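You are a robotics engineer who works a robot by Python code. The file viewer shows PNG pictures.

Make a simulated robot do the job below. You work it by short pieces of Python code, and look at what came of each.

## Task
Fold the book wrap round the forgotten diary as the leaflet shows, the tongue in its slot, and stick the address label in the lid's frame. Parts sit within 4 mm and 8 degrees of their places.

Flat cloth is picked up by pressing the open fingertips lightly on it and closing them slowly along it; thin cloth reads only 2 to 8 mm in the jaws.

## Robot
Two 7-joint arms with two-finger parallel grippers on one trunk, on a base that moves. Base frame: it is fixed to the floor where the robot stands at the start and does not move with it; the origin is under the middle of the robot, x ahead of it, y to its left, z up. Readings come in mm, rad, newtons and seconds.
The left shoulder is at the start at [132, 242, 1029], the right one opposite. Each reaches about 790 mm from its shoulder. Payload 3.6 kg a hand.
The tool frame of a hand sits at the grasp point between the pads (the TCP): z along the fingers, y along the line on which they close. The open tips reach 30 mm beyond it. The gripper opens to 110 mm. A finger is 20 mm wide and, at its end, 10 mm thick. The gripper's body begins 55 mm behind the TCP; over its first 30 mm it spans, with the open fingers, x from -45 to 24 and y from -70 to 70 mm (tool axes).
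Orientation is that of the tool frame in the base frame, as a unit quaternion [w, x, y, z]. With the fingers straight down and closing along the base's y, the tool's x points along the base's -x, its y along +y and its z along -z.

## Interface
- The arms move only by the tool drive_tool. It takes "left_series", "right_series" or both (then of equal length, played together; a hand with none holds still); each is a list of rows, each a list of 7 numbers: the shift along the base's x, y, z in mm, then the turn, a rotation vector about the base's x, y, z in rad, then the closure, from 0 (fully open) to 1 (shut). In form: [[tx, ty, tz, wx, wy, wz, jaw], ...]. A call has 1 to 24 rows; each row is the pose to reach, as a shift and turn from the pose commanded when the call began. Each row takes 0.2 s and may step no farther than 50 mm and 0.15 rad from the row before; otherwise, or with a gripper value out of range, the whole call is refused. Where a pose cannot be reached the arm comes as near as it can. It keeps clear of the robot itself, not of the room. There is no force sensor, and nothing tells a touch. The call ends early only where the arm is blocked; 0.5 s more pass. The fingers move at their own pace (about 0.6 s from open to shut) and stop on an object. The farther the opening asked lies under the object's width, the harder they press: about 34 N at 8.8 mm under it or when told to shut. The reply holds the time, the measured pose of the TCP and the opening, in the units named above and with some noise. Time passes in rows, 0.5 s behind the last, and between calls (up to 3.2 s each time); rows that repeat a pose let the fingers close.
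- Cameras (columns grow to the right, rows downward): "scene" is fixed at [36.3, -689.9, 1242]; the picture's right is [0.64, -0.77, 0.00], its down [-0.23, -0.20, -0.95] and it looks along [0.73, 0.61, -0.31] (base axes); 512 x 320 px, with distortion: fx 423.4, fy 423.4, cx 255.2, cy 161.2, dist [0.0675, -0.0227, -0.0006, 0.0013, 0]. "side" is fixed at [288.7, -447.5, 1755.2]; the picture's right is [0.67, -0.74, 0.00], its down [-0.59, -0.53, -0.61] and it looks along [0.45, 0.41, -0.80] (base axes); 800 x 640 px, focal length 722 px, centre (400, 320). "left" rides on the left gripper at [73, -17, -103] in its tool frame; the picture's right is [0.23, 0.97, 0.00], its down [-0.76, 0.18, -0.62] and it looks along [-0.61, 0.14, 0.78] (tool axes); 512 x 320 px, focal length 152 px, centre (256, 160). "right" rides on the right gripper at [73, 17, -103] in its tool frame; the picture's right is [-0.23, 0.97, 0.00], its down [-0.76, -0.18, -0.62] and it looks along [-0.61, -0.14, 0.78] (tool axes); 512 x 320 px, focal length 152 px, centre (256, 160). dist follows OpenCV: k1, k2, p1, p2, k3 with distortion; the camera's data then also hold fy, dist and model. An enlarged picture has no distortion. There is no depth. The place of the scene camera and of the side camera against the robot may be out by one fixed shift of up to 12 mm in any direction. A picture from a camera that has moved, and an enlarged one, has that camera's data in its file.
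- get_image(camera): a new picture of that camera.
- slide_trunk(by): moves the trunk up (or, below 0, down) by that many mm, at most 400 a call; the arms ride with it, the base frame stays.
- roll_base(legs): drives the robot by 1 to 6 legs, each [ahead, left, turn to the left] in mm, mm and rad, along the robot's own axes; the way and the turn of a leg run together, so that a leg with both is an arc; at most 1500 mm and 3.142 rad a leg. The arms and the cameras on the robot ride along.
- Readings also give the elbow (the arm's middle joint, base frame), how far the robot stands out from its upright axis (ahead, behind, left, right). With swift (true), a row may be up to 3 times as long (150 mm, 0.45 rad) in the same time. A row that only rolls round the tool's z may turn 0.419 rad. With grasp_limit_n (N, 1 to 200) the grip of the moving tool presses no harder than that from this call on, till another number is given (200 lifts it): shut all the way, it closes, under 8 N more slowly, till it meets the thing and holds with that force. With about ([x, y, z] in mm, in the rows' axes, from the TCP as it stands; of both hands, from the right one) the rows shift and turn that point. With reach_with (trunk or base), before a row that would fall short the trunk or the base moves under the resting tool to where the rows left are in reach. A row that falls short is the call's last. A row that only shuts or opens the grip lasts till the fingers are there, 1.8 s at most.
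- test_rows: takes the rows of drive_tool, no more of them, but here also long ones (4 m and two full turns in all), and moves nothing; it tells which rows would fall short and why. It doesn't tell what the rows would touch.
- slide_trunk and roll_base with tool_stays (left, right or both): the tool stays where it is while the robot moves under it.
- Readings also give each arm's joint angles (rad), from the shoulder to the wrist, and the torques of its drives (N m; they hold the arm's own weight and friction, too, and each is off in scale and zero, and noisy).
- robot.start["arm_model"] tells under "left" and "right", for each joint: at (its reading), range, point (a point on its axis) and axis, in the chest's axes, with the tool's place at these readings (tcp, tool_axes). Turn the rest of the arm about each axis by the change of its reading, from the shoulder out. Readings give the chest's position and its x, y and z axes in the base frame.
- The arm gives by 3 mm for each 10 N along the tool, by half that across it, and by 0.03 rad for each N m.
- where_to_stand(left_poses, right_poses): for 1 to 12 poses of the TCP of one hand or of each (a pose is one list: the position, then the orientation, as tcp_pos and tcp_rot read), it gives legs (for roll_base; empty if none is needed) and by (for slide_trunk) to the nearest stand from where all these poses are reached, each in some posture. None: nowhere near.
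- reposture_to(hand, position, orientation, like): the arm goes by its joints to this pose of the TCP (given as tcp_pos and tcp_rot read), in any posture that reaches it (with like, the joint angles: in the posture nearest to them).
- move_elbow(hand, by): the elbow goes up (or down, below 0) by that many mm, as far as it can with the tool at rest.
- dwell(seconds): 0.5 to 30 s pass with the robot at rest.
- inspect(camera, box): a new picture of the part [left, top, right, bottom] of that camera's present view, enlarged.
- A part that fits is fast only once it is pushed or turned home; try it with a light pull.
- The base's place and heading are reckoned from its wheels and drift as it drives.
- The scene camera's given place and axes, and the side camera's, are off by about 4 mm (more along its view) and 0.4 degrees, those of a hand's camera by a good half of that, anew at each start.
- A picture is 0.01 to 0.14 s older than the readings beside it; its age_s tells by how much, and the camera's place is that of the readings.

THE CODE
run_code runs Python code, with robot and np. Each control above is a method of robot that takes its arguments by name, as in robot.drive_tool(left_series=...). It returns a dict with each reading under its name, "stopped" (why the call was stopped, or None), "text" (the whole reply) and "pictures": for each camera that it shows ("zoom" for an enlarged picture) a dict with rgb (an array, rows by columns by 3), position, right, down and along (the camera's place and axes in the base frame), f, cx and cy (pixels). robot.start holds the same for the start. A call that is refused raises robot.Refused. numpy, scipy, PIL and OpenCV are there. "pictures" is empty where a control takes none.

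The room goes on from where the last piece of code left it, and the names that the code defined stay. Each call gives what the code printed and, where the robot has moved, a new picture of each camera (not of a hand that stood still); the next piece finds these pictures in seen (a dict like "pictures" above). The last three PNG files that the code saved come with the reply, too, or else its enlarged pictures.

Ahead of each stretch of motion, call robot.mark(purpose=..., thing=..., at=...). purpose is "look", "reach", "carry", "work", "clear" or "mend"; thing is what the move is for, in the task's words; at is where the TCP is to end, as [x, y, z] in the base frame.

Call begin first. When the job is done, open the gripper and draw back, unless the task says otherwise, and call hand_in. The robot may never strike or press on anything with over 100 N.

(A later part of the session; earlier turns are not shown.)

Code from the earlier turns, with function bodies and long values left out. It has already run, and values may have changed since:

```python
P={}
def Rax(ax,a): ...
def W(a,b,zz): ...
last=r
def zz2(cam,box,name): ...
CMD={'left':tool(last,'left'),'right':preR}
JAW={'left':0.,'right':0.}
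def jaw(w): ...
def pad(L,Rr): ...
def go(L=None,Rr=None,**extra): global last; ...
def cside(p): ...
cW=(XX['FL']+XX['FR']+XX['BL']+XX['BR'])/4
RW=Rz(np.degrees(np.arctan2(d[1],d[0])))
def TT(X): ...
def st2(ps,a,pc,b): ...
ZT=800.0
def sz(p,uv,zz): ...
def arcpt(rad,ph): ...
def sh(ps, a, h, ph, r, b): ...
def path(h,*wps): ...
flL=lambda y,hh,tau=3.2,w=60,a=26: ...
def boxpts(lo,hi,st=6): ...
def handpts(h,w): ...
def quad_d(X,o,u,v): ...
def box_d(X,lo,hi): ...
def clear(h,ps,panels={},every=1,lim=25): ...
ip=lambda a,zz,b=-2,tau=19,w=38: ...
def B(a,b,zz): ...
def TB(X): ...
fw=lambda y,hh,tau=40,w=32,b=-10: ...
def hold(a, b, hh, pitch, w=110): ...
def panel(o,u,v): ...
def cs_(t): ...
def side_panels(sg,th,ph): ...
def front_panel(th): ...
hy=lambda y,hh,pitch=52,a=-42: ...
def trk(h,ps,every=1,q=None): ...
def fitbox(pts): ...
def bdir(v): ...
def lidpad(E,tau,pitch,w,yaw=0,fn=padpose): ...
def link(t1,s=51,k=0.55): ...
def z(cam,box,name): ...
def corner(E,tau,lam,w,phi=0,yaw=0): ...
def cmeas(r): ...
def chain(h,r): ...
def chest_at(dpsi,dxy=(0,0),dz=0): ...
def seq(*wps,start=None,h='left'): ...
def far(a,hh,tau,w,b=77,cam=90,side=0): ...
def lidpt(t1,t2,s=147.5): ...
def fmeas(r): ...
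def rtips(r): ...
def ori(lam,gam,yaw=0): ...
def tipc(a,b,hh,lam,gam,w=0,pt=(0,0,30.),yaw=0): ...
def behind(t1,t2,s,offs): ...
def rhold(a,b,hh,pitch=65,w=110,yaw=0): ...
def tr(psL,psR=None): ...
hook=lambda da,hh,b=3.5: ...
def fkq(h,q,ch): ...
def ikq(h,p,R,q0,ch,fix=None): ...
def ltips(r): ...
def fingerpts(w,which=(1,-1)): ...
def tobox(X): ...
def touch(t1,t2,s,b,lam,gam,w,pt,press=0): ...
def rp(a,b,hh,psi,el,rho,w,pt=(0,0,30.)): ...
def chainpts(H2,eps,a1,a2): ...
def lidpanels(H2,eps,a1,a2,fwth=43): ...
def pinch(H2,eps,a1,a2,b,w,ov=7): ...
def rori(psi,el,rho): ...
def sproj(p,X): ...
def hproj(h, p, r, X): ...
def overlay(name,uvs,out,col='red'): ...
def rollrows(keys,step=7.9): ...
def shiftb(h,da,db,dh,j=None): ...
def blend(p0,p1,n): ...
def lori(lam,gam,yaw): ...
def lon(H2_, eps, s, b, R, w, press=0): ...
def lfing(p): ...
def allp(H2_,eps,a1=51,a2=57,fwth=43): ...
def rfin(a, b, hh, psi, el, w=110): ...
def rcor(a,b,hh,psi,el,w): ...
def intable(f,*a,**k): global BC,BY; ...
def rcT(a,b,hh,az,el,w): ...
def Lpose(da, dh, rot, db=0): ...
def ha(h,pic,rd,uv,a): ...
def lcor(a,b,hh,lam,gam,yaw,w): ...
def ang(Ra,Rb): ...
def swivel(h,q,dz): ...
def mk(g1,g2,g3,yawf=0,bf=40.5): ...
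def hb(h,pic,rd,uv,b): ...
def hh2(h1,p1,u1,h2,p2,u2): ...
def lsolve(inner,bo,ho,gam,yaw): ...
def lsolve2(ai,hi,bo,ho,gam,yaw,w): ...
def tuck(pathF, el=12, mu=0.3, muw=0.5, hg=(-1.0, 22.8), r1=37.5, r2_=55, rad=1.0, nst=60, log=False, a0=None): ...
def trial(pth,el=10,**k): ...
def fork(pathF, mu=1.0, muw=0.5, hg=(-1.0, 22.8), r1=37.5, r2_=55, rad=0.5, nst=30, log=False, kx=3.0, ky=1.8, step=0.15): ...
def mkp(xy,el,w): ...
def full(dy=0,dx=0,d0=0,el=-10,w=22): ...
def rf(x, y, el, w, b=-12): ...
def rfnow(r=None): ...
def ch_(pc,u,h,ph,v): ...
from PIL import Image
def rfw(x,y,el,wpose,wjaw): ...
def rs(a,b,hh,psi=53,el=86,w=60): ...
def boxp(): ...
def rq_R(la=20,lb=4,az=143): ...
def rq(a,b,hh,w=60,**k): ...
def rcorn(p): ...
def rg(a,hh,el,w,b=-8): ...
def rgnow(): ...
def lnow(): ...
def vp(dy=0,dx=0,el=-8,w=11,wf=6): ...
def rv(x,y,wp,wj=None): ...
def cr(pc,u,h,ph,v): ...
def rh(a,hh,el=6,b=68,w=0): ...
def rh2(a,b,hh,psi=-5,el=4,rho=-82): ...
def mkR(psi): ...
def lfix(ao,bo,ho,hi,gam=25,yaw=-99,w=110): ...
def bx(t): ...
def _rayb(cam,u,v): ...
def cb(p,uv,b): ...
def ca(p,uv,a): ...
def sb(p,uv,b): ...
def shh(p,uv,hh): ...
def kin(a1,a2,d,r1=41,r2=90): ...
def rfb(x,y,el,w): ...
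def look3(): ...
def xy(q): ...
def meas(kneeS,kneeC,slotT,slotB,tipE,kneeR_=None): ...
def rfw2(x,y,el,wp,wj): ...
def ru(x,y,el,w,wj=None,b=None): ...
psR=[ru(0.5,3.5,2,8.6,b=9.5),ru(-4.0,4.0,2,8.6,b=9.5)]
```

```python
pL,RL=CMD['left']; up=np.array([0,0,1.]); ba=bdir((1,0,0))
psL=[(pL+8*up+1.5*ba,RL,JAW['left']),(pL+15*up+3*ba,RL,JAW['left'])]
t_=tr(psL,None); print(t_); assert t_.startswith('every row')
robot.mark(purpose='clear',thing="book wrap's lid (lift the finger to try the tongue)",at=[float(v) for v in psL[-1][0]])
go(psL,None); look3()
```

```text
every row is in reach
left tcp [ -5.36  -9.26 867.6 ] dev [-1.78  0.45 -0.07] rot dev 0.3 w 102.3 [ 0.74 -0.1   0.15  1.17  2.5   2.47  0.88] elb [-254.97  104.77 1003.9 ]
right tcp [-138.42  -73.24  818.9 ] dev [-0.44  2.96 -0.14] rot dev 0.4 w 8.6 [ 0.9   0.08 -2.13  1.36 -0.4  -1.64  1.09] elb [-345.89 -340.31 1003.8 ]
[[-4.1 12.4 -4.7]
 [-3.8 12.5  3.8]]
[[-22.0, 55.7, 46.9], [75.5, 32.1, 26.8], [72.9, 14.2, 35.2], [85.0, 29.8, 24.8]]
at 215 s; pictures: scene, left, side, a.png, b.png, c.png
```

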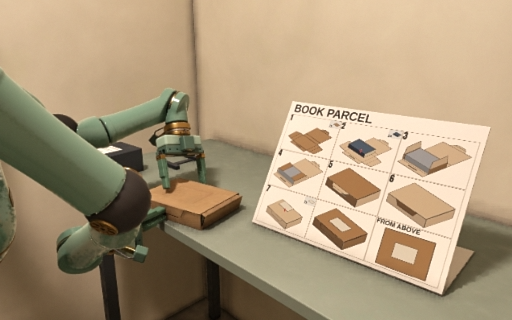

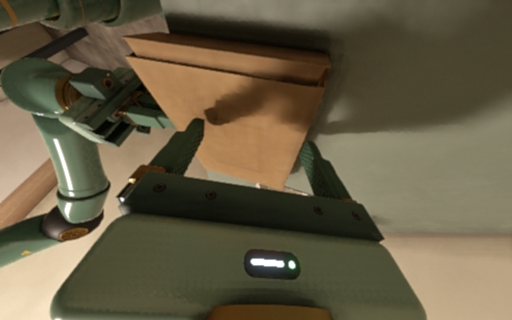

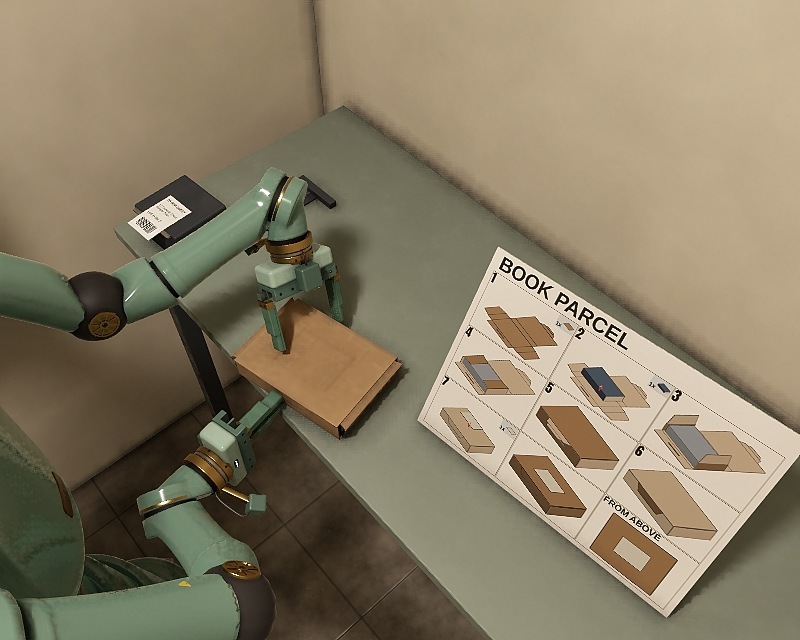

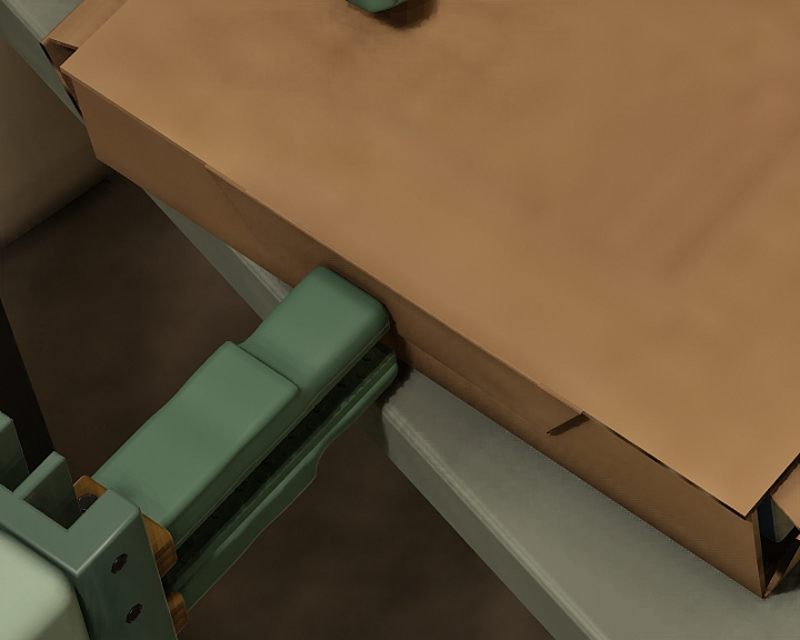

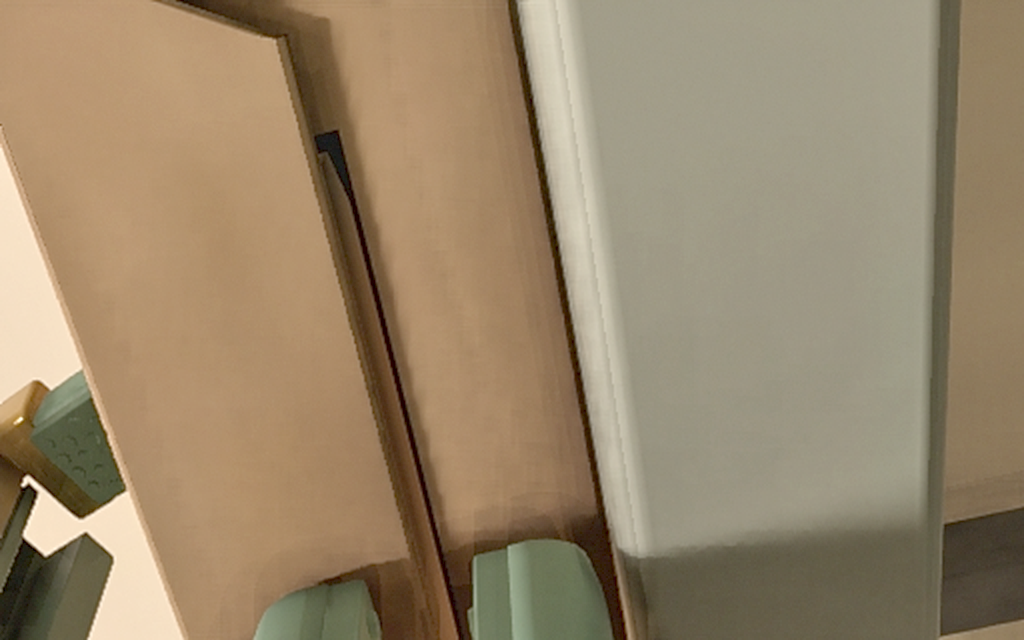

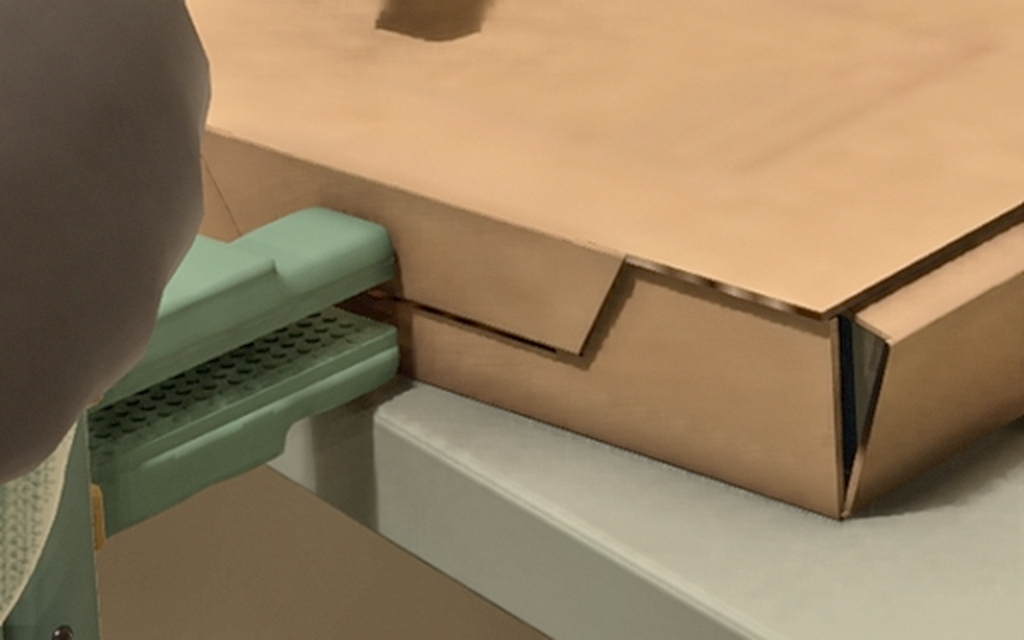

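```python
psR=[ru(-10.0,4.0,2,8.6,b=9.5)]
robot.mark(purpose='clear',thing='tongue (draw the finger off it)',at=[float(v) for v in psR[-1][0]])
go(None,psR); look3()
```

```text
left tcp [ -5.28  -9.05 867.6 ] dev [-1.7   0.66 -0.07] rot dev 0.3 w 102.3 [ 0.74 -0.1   0.15  1.17  2.5   2.46  0.88] elb [-254.97  104.77 1003.9 ]
right tcp [-143.2   -75.72  818.1 ] dev [ 0.64  1.77 -0.94] rot dev 0.3 w 8.6 [ 0.9   0.09 -2.13  1.38 -0.4  -1.65  1.08] elb [-345.7  -346.32 1004.  ]
[[-9.3 11.1 -5.6]
 [-9.  11.1  3. ]]
[[-21.9, 55.9, 46.9], [75.6, 32.3, 26.8], [73.0, 14.4, 35.2], [85.1, 30.0, 24.8]]
at 216 s; pictures: scene, right, side, a.png, b.png, c.png
```

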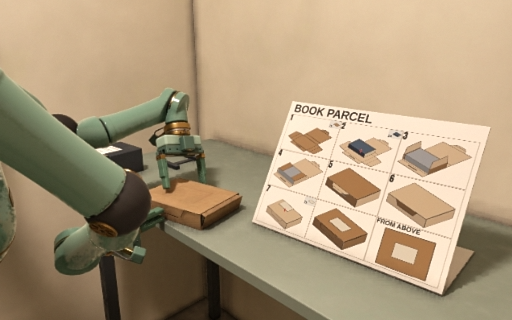

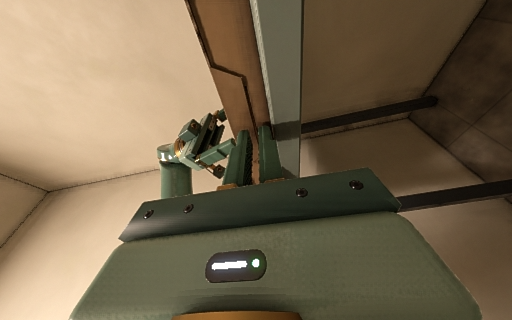

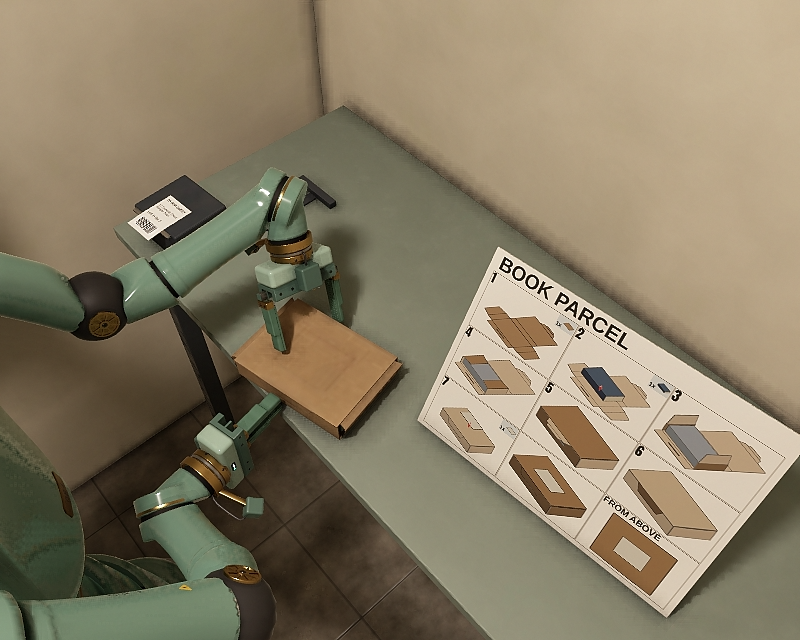

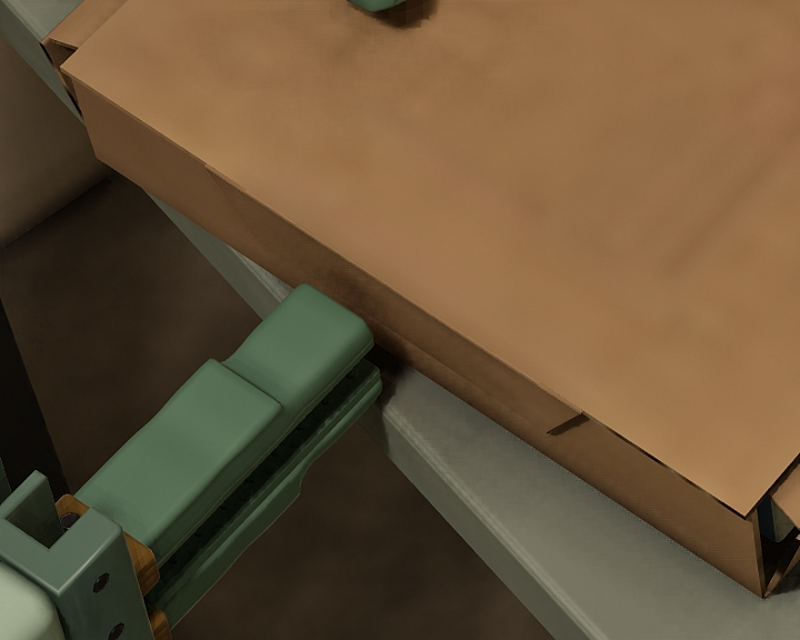

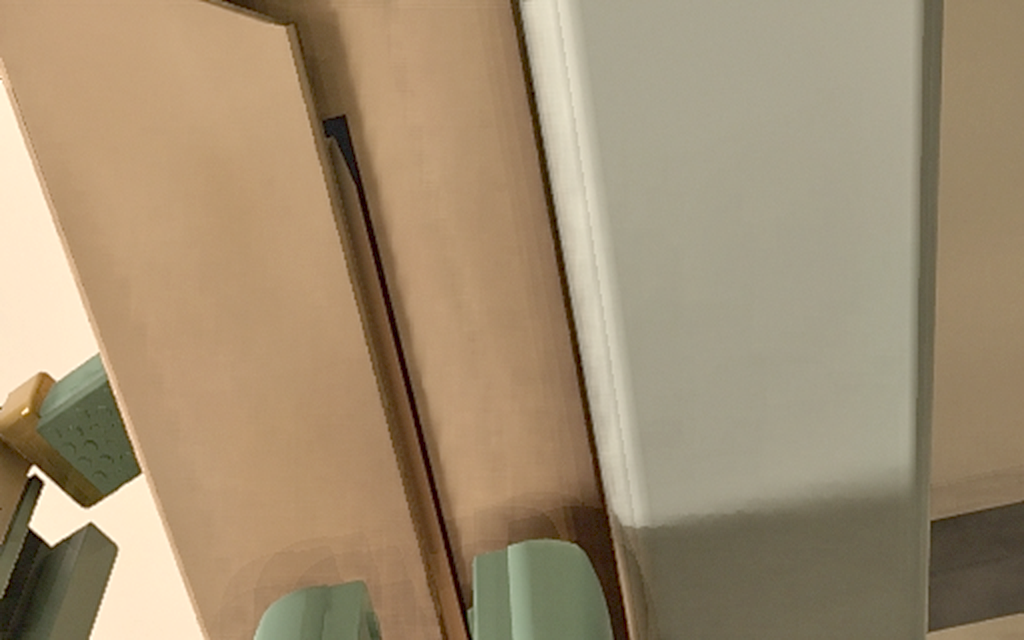

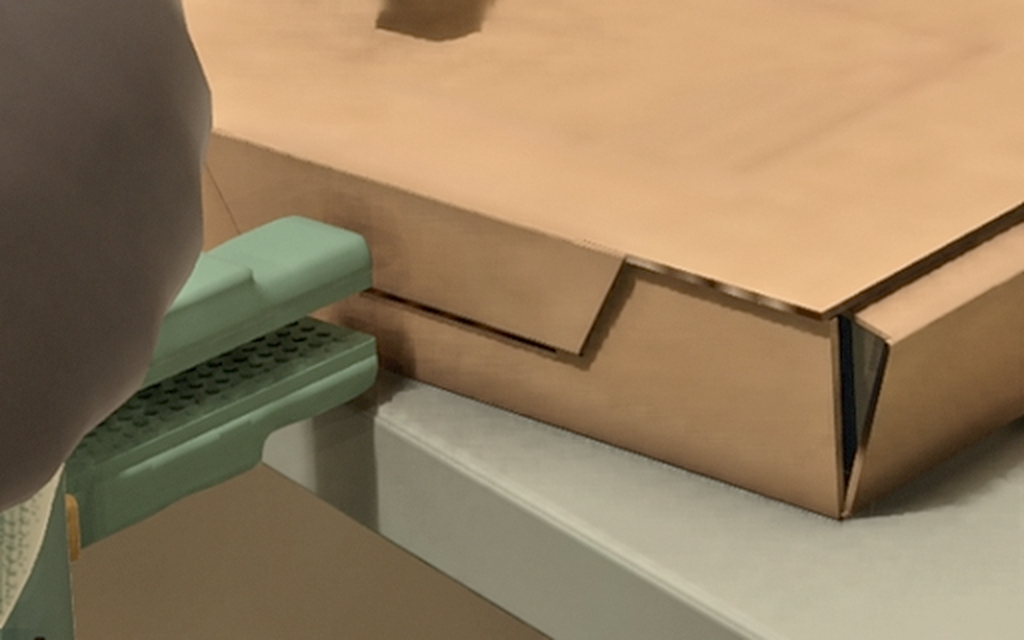

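```python
P['s']=zz2('side',[200,270,420,470],'a.png')
P['c']=zz2('scene',[125,160,253,240],'b.png')
P['l']=zz2('left',[100,10,388,190],'c.png')
```

```text
at 216 s; pictures: a.png, b.png, c.png
```

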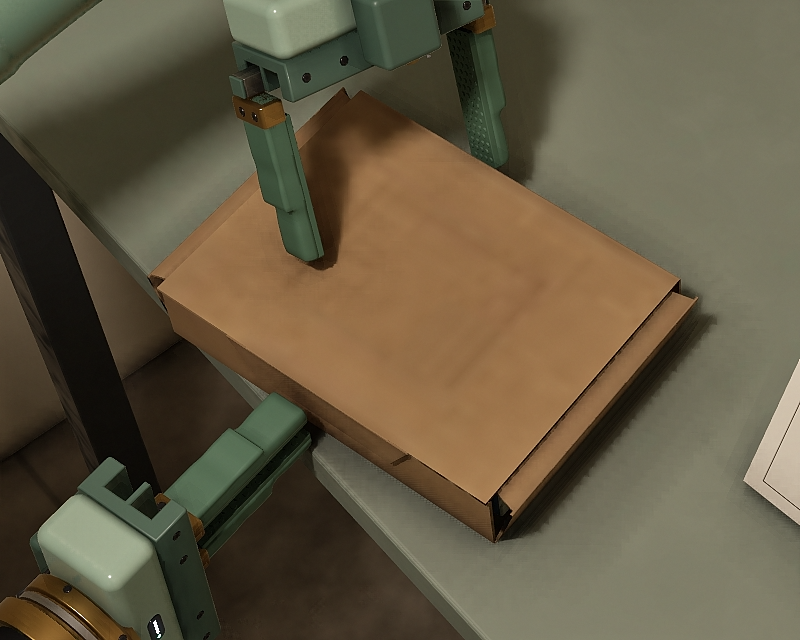

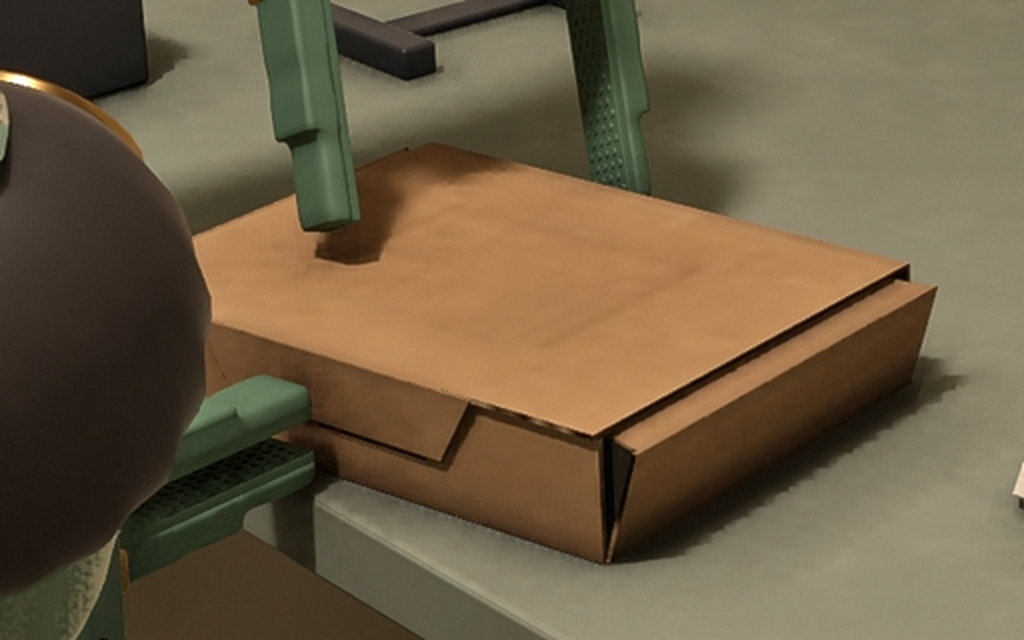

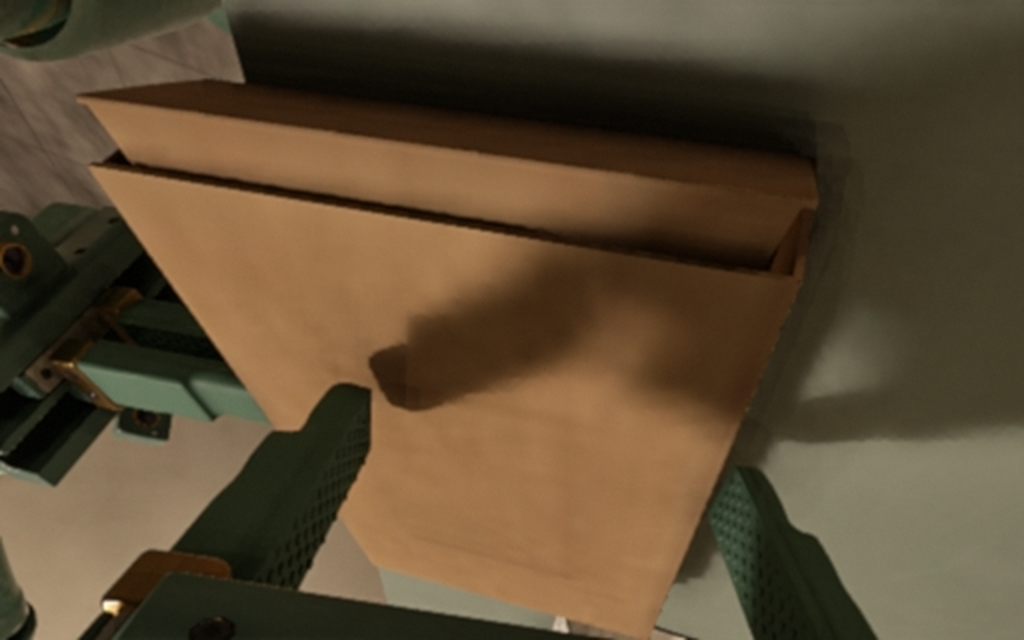

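```python
Q={'lidFR':((486,504),(597,436)),'lidBR':((680,280),(908,264)),'lidBL':((359,92),(431,143)),'rwB':((697,299),(937,288)),'rwF':((512,516),(636,453)),'lwB':((344,87),(409,148))}
T_={}
for k,(a_,b_) in Q.items():
    t,e=st2(P['s'],a_,P['c'],b_); T_[k]=t; print(k,t,bx(t),e)
T_['lidFL']=sz(P['s'],(156,289),841.2); print(bx(T_['lidFL']),'lwF',shh(P['s'],(148,276),36.5))
print(fitbox([(T_['lidFR'],(-74.7,-100)),(T_['lidBR'],(74.3,-100)),(T_['lidBL'],(74.3,100)),(T_['lidFL'],(-74.7,100))]))
```

```text
lidFR [ -81.03 -175.72  841.19] [ -76.2 -100.    41.2] 0.6
lidBR [  63.27 -143.85  840.84] [  71.6 -100.    40.8] 0.1
lidBL [ 20.42  50.56 840.42] [71.7 99.1 40.4] 0.3
rwB [  64.5  -155.1   835.83] [  70.4 -111.2   35.8] 0.3
rwF [ -75.57 -186.37  837.88] [ -73.2 -111.5   37.9] 0.3
lwB [ 18.46  61.25 836.29] [ 72.1 110.   36.3] 0.3
[-76.7  99.6  41.2] lwF [-71.5 110.7  36.5]
res [[-0.6, -0.5], [0.6, -0.2], [0.3, 0.7], [-0.2, 0.1]]
(array([-30.28, -62.46]), np.float64(12.46314185957285))
at 216 s; pictures: none, as the robot has not moved
```

```python
BC=np.array([-29.7,-62.3]); BY=12.46
def boxq(da=0,db=0):
    # panels of the closed parcel in table coordinates
    def T(a,b,h): return np.array(B(a+da,b+db,800+h),float)
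    def q(o,u,v): return (T(*o),T(*u)-T(*o),T(*v)-T(*o))
    return {'box':[q((-76,-100,41),(75,-100,41),(-76,100,41)),q((-76,-100,1),(-76,-100,41),(-76,100,1)),q((75,-100,1),(75,-100,41),(75,100,1)),q((-72,-100,1),(72,-100,1),(-72,-112,37)),q((-72,100,1),(72,100,1),(-72,112,37))]}
def lw(a,b,hh,gam=25,yaw=-90,w=70,lam=0):
    R=lori(lam,gam,yaw); return W(*B(a,b,ZT+hh))-R@np.array([-10,0,31.5]),R,jaw(w)
def rw(a,b,hh,el=56,lean=5,psi=0):
    R=rori(psi,el,-90); R=Rax(bdir((1,0,0)),lean)@R
    return W(*B(a,b,ZT+hh))-R@np.array([-10,0,31.5]),R,jaw(0)
p_=rw(0,-100,24); print(np.round(tobox(np.array([p_[0]+p_[1]@np.array(v) for v in ((-10,0,31.5),(-10,0,0),(-10,10,31.5),(-10,-10,31.5),(73,17,-103))])),1))
p_=lw(0,100,27); print(np.round(tobox(np.array([p_[0]+p_[1]@np.array(v) for v in ((-10,35,31.5),(-10,-35,31.5),(-10,0,0),(10,0,31.5),(73,-17,-103))])),1))
DA,DB=26,32
pL,RL=CMD['left']; bb=bdir((0,1,0))
L0=(pL+24*up+8*ba+8*bb,RL,JAW['left'])
psL=seq(L0,lw(DA+5,105,66,w=85,lam=4,yaw=-93),lw(DA,DB+128,55),lw(DA,DB+128,27),h='left')
psR=[rh(-83,26,6,4,0),rh(-79,27,8,0,0),rh(-66,27,10,0,0),rh(-76+DA,27,12,0,0)]
print(len(psL)); print(tr(psL,psR))
trk('left',psL); clear('left',psL,boxq(),lim=22); clear('right',psR,{},lim=22)
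```

```text
[[   0.  -100.    24. ]
 [ -17.6 -102.3   50. ]
 [  -8.3  -99.5   18.4]
 [   8.3 -100.5   29.6]
 [ -89.3 -191.6  118.4]]
[[ 35.  100.   27. ]
 [-35.  100.   27. ]
 [ -0.  113.3  55.5]
 [ -0.  118.1  18.5]
 [-17.  232.1 113.8]]
6
every row is in reach
l 0 err 0.0 [ 0.78 -0.05  0.11  1.18  2.5   2.56  0.85] elb [-243.77  117.78 1008.09] wr [  38.75   80.99 1059.62]
l 1 err 0.0 [ 0.66 -0.01  0.13  1.4   2.5   2.6   0.85] elb [-270.11  137.73  982.42] wr [   7.62  116.5  1061.45]
l 2 err 0.0 [0.55 0.02 0.18 1.58 2.5  2.59 0.86] elb [-295.99  152.63  963.76] wr [ -23.66  150.55 1062.04]
l 3 err 0.0 [0.48 0.04 0.24 1.66 2.51 2.58 0.85] elb [-312.68  162.58  954.06] wr [ -42.34  175.38 1056.92]
l 4 err 0.0 [0.42 0.04 0.3  1.73 2.53 2.56 0.84] elb [-329.03  170.28  946.16] wr [ -60.97  199.84 1051.53]
l 5 err 0.0 [ 0.41 -0.02  0.36  1.67  2.54  2.43  0.83] elb [-335.53  153.6   944.09] wr [ -60.97  199.84 1023.53]
0 [  2.51  -0.17 891.67] f+/diary 21 f+/box 15
1 [-10.54  34.57 890.96] f+/diary 19 f+/box 14
2 [-23.59  69.32 890.25] f+/box 21
3 [-33.63  95.35 884.79] 
4 [-43.66 121.39 879.32] 
5 [-43.66 121.39 851.32] f+/table 20 f-/table 20
0 [-142.68  -83.17  829.34] f+/table 16 f+/diary 22 f-/diary 21
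1 [-137.78  -86.18  831.45] f+/table 17 f+/diary 17 f-/diary 16
2 [-124.92  -83.34  832.56] f+/table 17 f+/diary 4 f-/diary 3
3 [-109.09  -79.84  833.65] f+/table 18 f+/diary 0 f-/diary 0
at 216 s; pictures: scene, side
```

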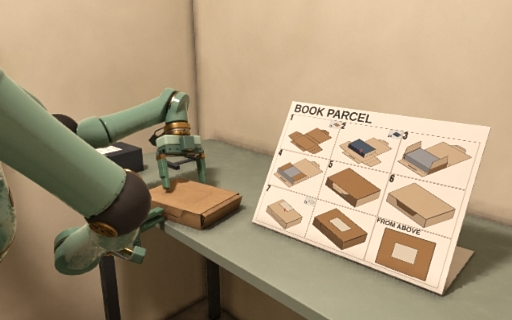

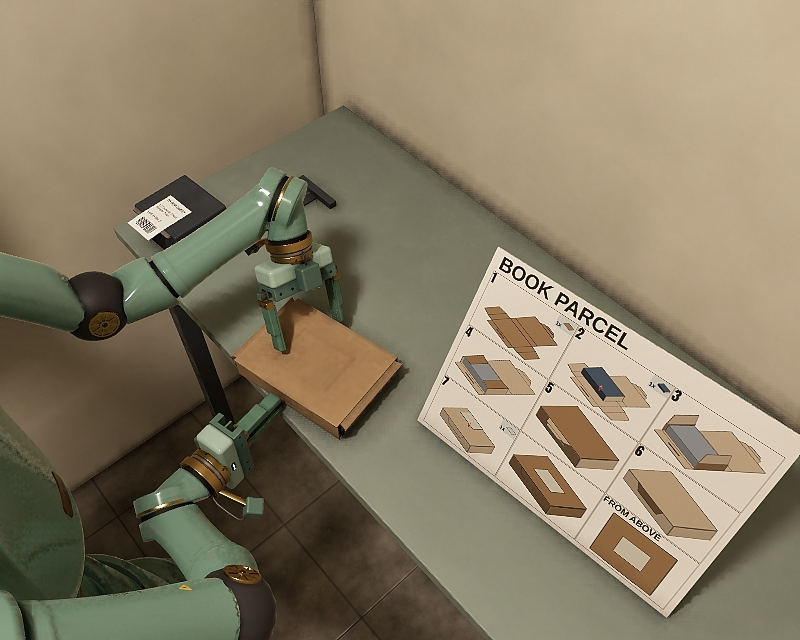

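```python
robot.mark(purpose='carry',thing='parcel (push it back from the table edge)',at=[float(v) for v in psR[-1][0]])
go(psL,psR)
P['s']=zz2('side',[210,250,430,450],'a.png')
P['c']=zz2('scene',[130,160,258,240],'b.png')
P['l']=zz2('left',[130,30,386,190],'c.png')
```

```text
left tcp [-44.95 124.1  851.9 ] dev [-1.29  2.71  0.58] rot dev 0.4 w 70.0 [ 0.41 -0.03  0.38  1.69  2.5   2.46  0.8 ] elb [-334.69  148.86  945.2 ]
right tcp [-108.47  -76.31  834.1 ] dev [0.61 3.53 0.45] rot dev 0.2 w 0.0 [ 1.04  0.1  -2.1   1.49 -0.19 -1.5   0.93] elb [-315.34 -356.59 1034.4 ]
at 217 s; pictures: scene, right, left, side, a.png, b.png, c.png
```

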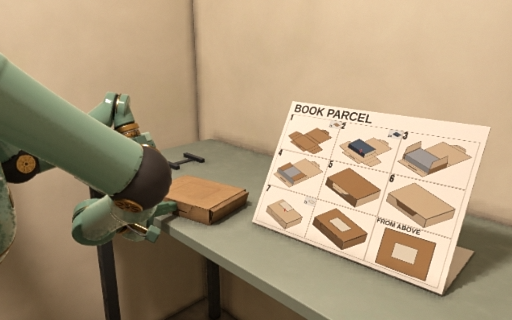

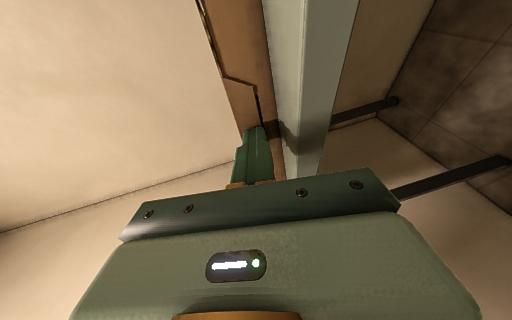

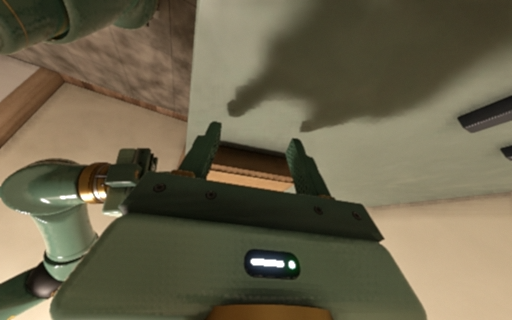

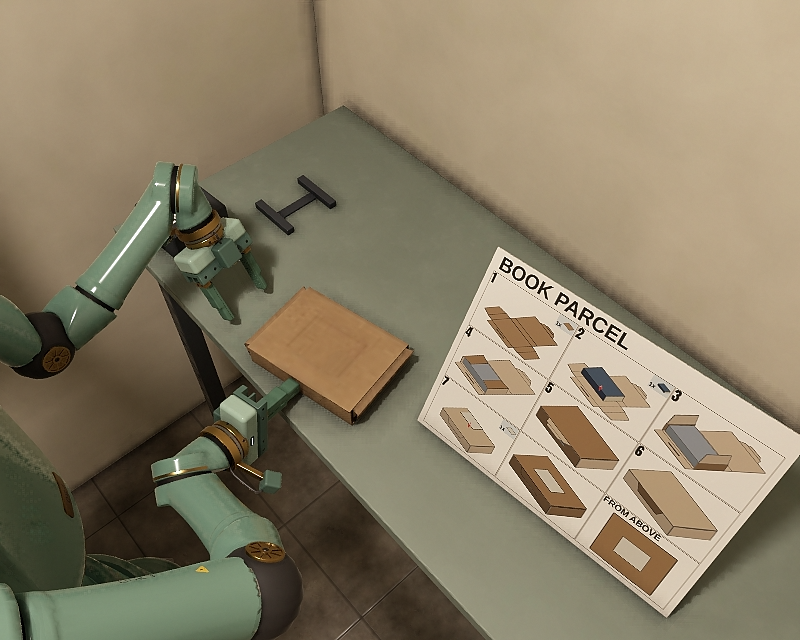

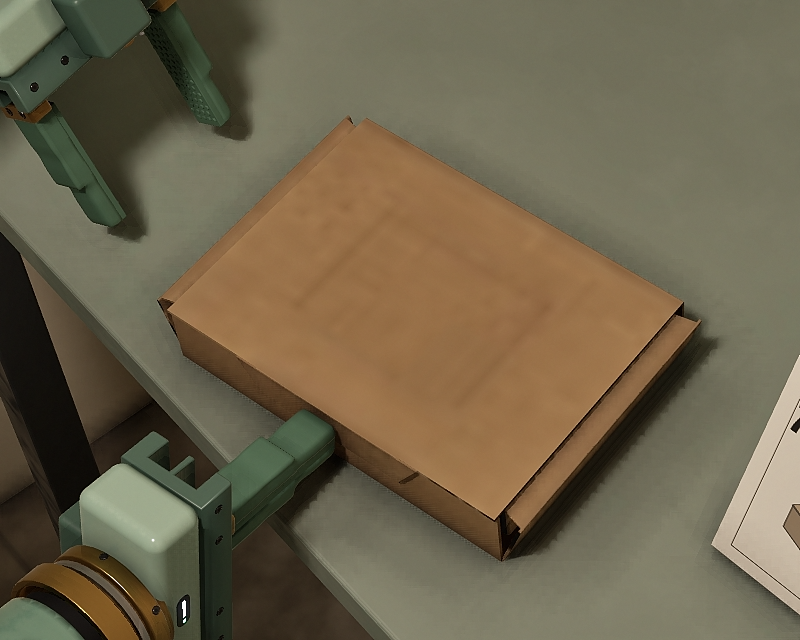

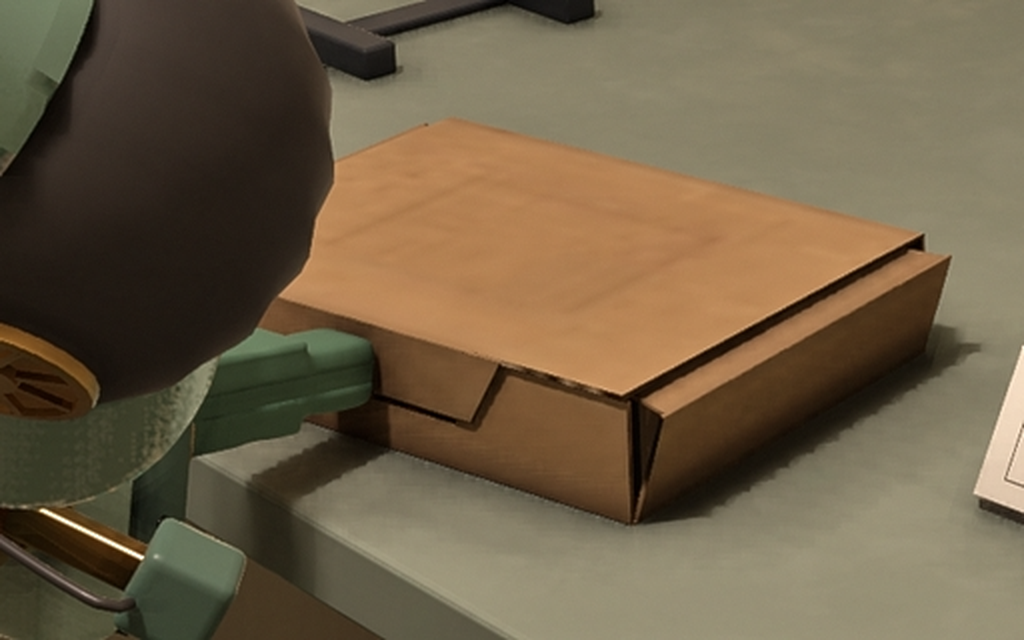

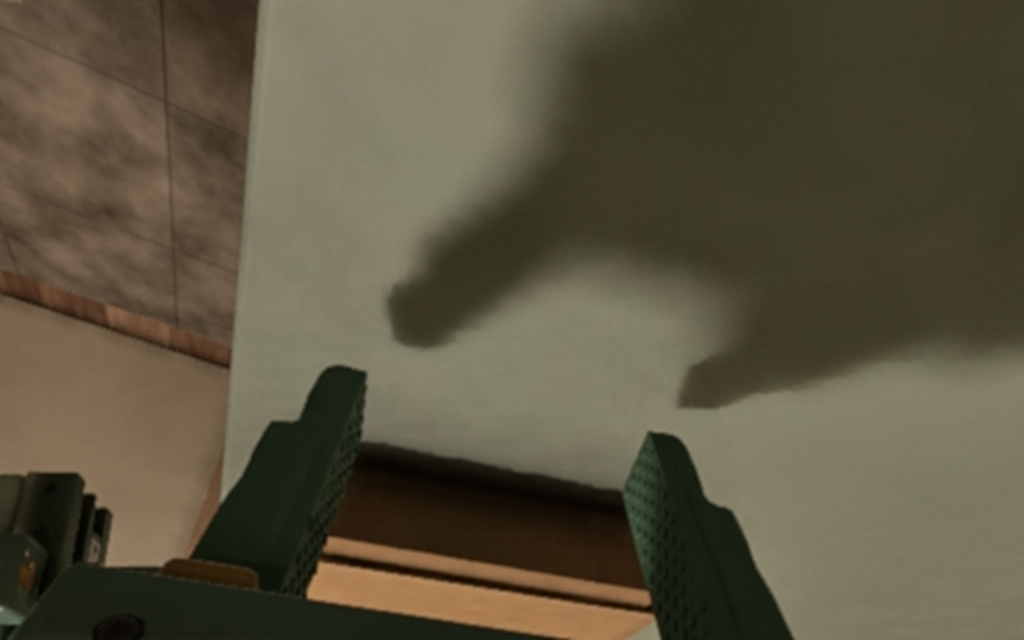

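```python
import cv2
def fit_lid(FR,BR,BL,FL,p=None):
    global BC,BY
    p=p or P['s']
    T=[sz(p,u,841.0) for u in (FR,BR,BL,FL)]
    c,y=fitbox(list(zip(T,[(-74.3,-100),(73.9,-100),(73.9,100),(-74.3,100)]))); BC=c;BY=float(y); print(BC,BY)
fit_lid((498,519),(684,303),(366,118),(167,311))
def proj_side(p,Q):
    # box coordinates (a,b,h) -> pixels of a side picture
    cam=cside(p); T=np.array([B(a,b,800+h) for a,b,h in Q],float)
    X=T@RW.T+[cW[0],cW[1],0]
    d=X-np.array(cam['position']); zc=d@np.array(cam['along'])
    return np.stack([cam['cx']+cam['f']*(d@np.array(cam['right']))/zc,cam['cy']+cam['f']*(d@np.array(cam['down']))/zc],1)
print(proj_side(P['s'],[(-74.3,-100,41),(73.9,100,41)]))
def rect(p,img=None,s=4,hh=41,A=85,Bb=115):
    src=proj_side(p,[(A,Bb,hh),(A,-Bb,hh),(-A,-Bb,hh),(-A,Bb,hh)]).astype('f4')
    dst=np.array([[0,0],[2*Bb*s,0],[2*Bb*s,2*A*s],[0,2*A*s]],'f4')
    return cv2.warpPerspective((p['rgb'] if img is None else img).astype('f4'),cv2.getPerspectiveTransform(src,dst),(2*Bb*s,2*A*s),flags=cv2.INTER_CUBIC)
acc=[]
for i in range(8):
    p_=robot.inspect(camera='side',box=[240,280,420,424])['pictures']['zoom']; acc.append(rect(p_))
M_=np.mean(acc,0); g=M_.mean(2); bg=cv2.GaussianBlur(np.clip(g,np.median(g[200:480,200:700])-12,None),(0,0),40)
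e=np.clip(128+(cv2.GaussianBlur(g,(0,0),1.5)-bg)*14,0,255).astype('u1'); Image.fromarray(e).save('a.png'); Image.fromarray(np.clip(M_,0,255).astype('u1')).save('b.png')
```

```text
res [[-0.9, -0.6], [0.7, 0.0], [-0.2, 0.6], [0.4, -0.0]]
[ -0.83 -56.15] 12.42619830443099
[[497.35 520.82]
 [365.15 117.45]]
at 217 s; pictures: a.png, b.png
```

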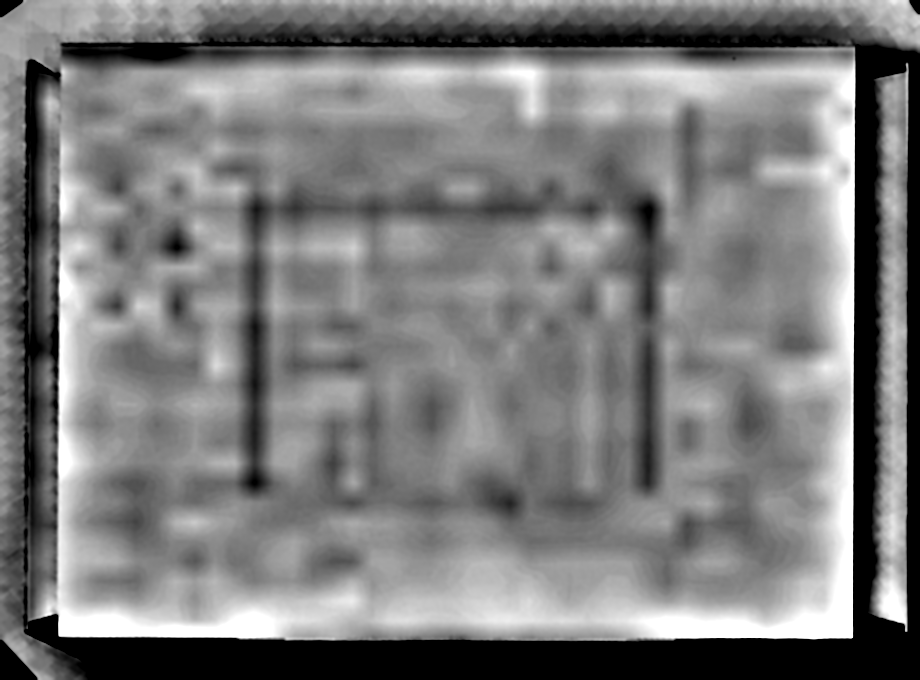

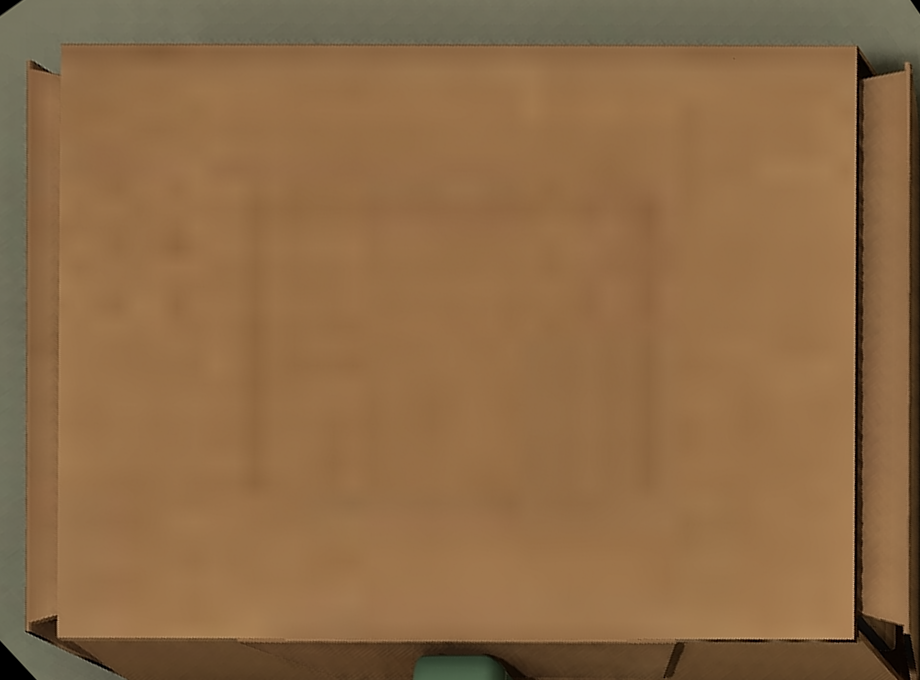

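```python
DB=32
rA=rh(-87,33,18,-4,0); rB=rw(-62,-62,62,el=36,lean=0); rC=rw(5,-127,52,el=56,lean=2); rD=rw(11,-127,24,el=56,lean=2); rE=rw(11,-106,24,el=56,lean=2)
psR=seq(rA,rB,rC,rD,rE,h='right')+blend(rE,rw(11,-99.4+DB-2.5,24,el=56,lean=2),3)
Lc=(*CMD['left'],JAW['left']); print(np.round(tobox(np.array([Lc[0]+Lc[1]@np.array([-10,0,31.5])])),1))
n=len(psR); psL=[Lc]*(n-1)+[lw(0,DB+112,27),lw(0,DB+102,27),lw(0,DB+95.7,27)]
psL,psR=pad(psL,psR)
print(n,tr(psL,psR)); trk('right',psR); clear('right',psR[:n-3],boxq(),lim=25)
```

```text
[[ -3.6 160.2  27. ]]
12 every row is in reach
r 0 err 0.0 [ 1.09  0.15 -2.07  1.62 -0.06 -1.49  0.84] elb [-310.19 -373.26 1047.94] wr [-291.16 -124.22  901.61]
r 1 err 0.0 [ 1.19  0.21 -2.06  1.7   0.08 -1.41  0.75] elb [-298.51 -393.33 1074.59] wr [-269.57 -142.67  932.72]
r 2 err 0.0 [ 1.29  0.26 -2.05  1.74  0.23 -1.31  0.66] elb [-288.79 -409.96 1103.88] wr [-246.13 -160.71  962.98]
r 3 err 0.0 [ 1.4   0.29 -2.06  1.76  0.39 -1.21  0.56] elb [-281.06 -422.73 1135.27] wr [-220.92 -178.37  992.21]
r 4 err 0.0 [ 1.5   0.27 -2.09  1.65  0.56 -1.    0.41] elb [-271.18 -419.34 1162.91] wr [-177.78 -193.08 1008.37]
r 5 err 0.0 [ 1.59  0.22 -2.16  1.51  0.8  -0.79  0.2 ] elb [-260.95 -406.69 1189.21] wr [-132.76 -207.54 1022.77]
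r 6 err 0.0 [ 1.67  0.13 -2.28  1.31  1.19 -0.59 -0.14] elb [-250.44 -381.46 1212.07] wr [ -86.09 -221.77 1035.2 ]
r 7 err 0.0 [ 1.6   0.09 -2.29  1.19  1.18 -0.54 -0.18] elb [-249.92 -369.24 1188.48] wr [ -80.22 -220.47 1007.2 ]
r 8 err 0.0 [ 1.59  0.06 -2.28  1.2   1.17 -0.58 -0.13] elb [-247.89 -358.2  1186.51] wr [ -84.76 -199.97 1007.21]
r 9 err 0.0 [ 1.59  0.03 -2.27  1.2   1.16 -0.6  -0.1 ] elb [-246.84 -351.39 1185.3 ] wr [ -87.33 -188.21 1007.2 ]
r 10 err 0.0 [ 1.58  0.01 -2.26  1.2   1.16 -0.62 -0.08] elb [-245.93 -344.32 1184.06] wr [ -89.92 -176.46 1007.2 ]
r 11 err 0.0 [ 1.58 -0.01 -2.26  1.19  1.16 -0.64 -0.05] elb [-245.15 -336.96 1182.76] wr [ -92.5  -164.71 1007.2 ]
r 12 err 0.0 [ 1.58 -0.01 -2.26  1.19  1.16 -0.64 -0.05] elb [-245.15 -336.96 1182.76] wr [ -92.5  -164.71 1007.2 ]
r 13 err 0.0 [ 1.58 -0.01 -2.26  1.19  1.16 -0.64 -0.05] elb [-245.15 -336.96 1182.76] wr [ -92.5  -164.71 1007.2 ]
0 [-114.65  -85.32  842.89] f+/table 24 f+/diary 24 f+/box 13 f-/diary 22 f-/box 10
1 [-100.02 -105.31  855.43] f+/diary 13 f+/box 5 f-/diary 13 f-/box 5
2 [ -85.39 -125.3   867.97] f+/diary 10 f+/box 3 f-/diary 18 f-/box 12
3 [ -70.77 -145.29  880.52] f+/diary 20 f+/box 14 f-/box 22
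4 [ -41.67 -161.37  879.59] f+/diary 17 f+/box 11 f-/diary 24 f-/box 18
5 [ -12.57 -177.45  878.67] f+/diary 20 f+/box 10 f-/diary 25 f-/box 16
6 [  16.53 -193.54  877.75] f+/box 18 f-/box 22
7 [  22.39 -192.25  849.75] f+/table 19 f+/box 15 f-/table 25 f-/box 15
8 [  17.87 -171.74  849.75] f+/table 19 f+/diary 7 f+/box 0 f-/table 25 f-/diary 6 f-/box 0 body/box 24
at 217 s; pictures: scene, side
```

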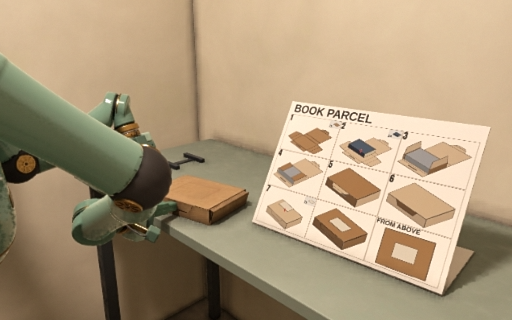

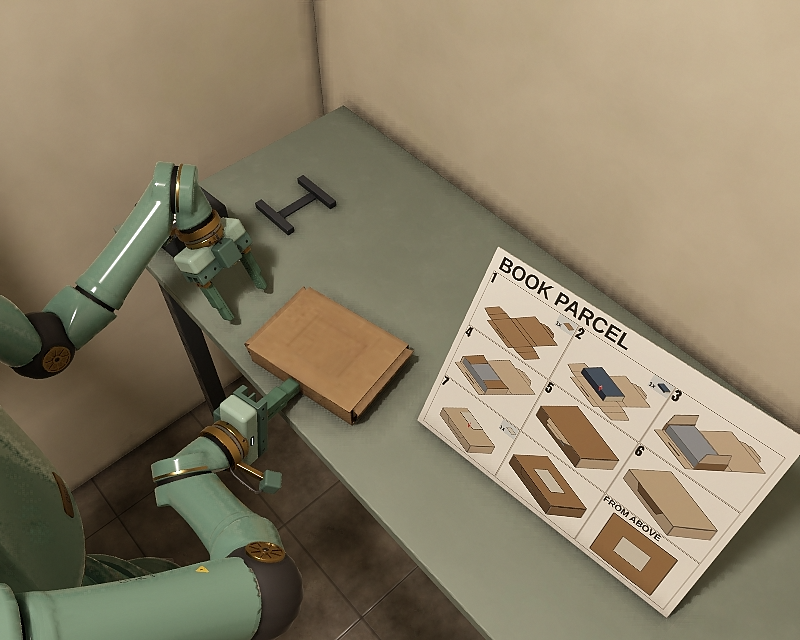

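```python
rA=rh(-90,36,18,-6,0); rB=rw(-78,-62,70,el=34,lean=0); rC=rw(3,-127,56,el=56,lean=2)
psR=seq(rA,rB,rC,rD,rE,h='right')+blend(rE,rw(11,-99.4+DB-2.5,24,el=56,lean=2),3)
n=len(psR); psL=[Lc]*(n-1)+[lw(0,DB+112,27),lw(0,DB+102,27),lw(0,DB+95.7,27)]
psL,psR=pad(psL,psR)
t_=tr(psL,psR); print(n,t_); clear('right',psR[:n-4],boxq(),lim=16); assert t_.startswith('every row')
robot.mark(purpose='work',thing="book wrap's side walls (push them upright)",at=[float(v) for v in psR[-1][0]])
go(psL,psR)
P['s']=zz2('side',[200,240,420,440],'a.png')
P['c']=zz2('scene',[125,155,253,235],'b.png')
P['r']=zz2('right',[130,30,386,190],'c.png')
```

```text
11 every row is in reach
0 [-117.15  -87.92  845.89] f+/box 16 f-/box 14
1 [-102.08 -118.39  866.75] f+/box 14 f-/box 16
2 [ -87.01 -148.86  887.61] 
3 [ -53.15 -163.9   885.66] 
4 [ -19.28 -178.93  883.7 ] f+/box 15
5 [  14.58 -193.97  881.75] 
6 [  22.39 -192.25  849.75] f+/box 15 f-/box 15
left tcp [-33.94  90.92 852.2 ] dev [-0.82  0.5   0.88] rot dev 0.4 w 70.0 [ 0.45 -0.09  0.35  1.64  2.48  2.39  0.87] elb [-328.35  129.48  951.1 ]
right tcp [  11.82 -135.48  850.2 ] dev [1.72 1.   0.45] rot dev 0.3 w 0.0 [ 1.51  0.03 -2.13  1.19  1.13 -0.73 -0.13] elb [-253.02 -347.62 1165.7 ]
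at 220 s; pictures: scene, right, left, side, a.png, b.png, c.png
```

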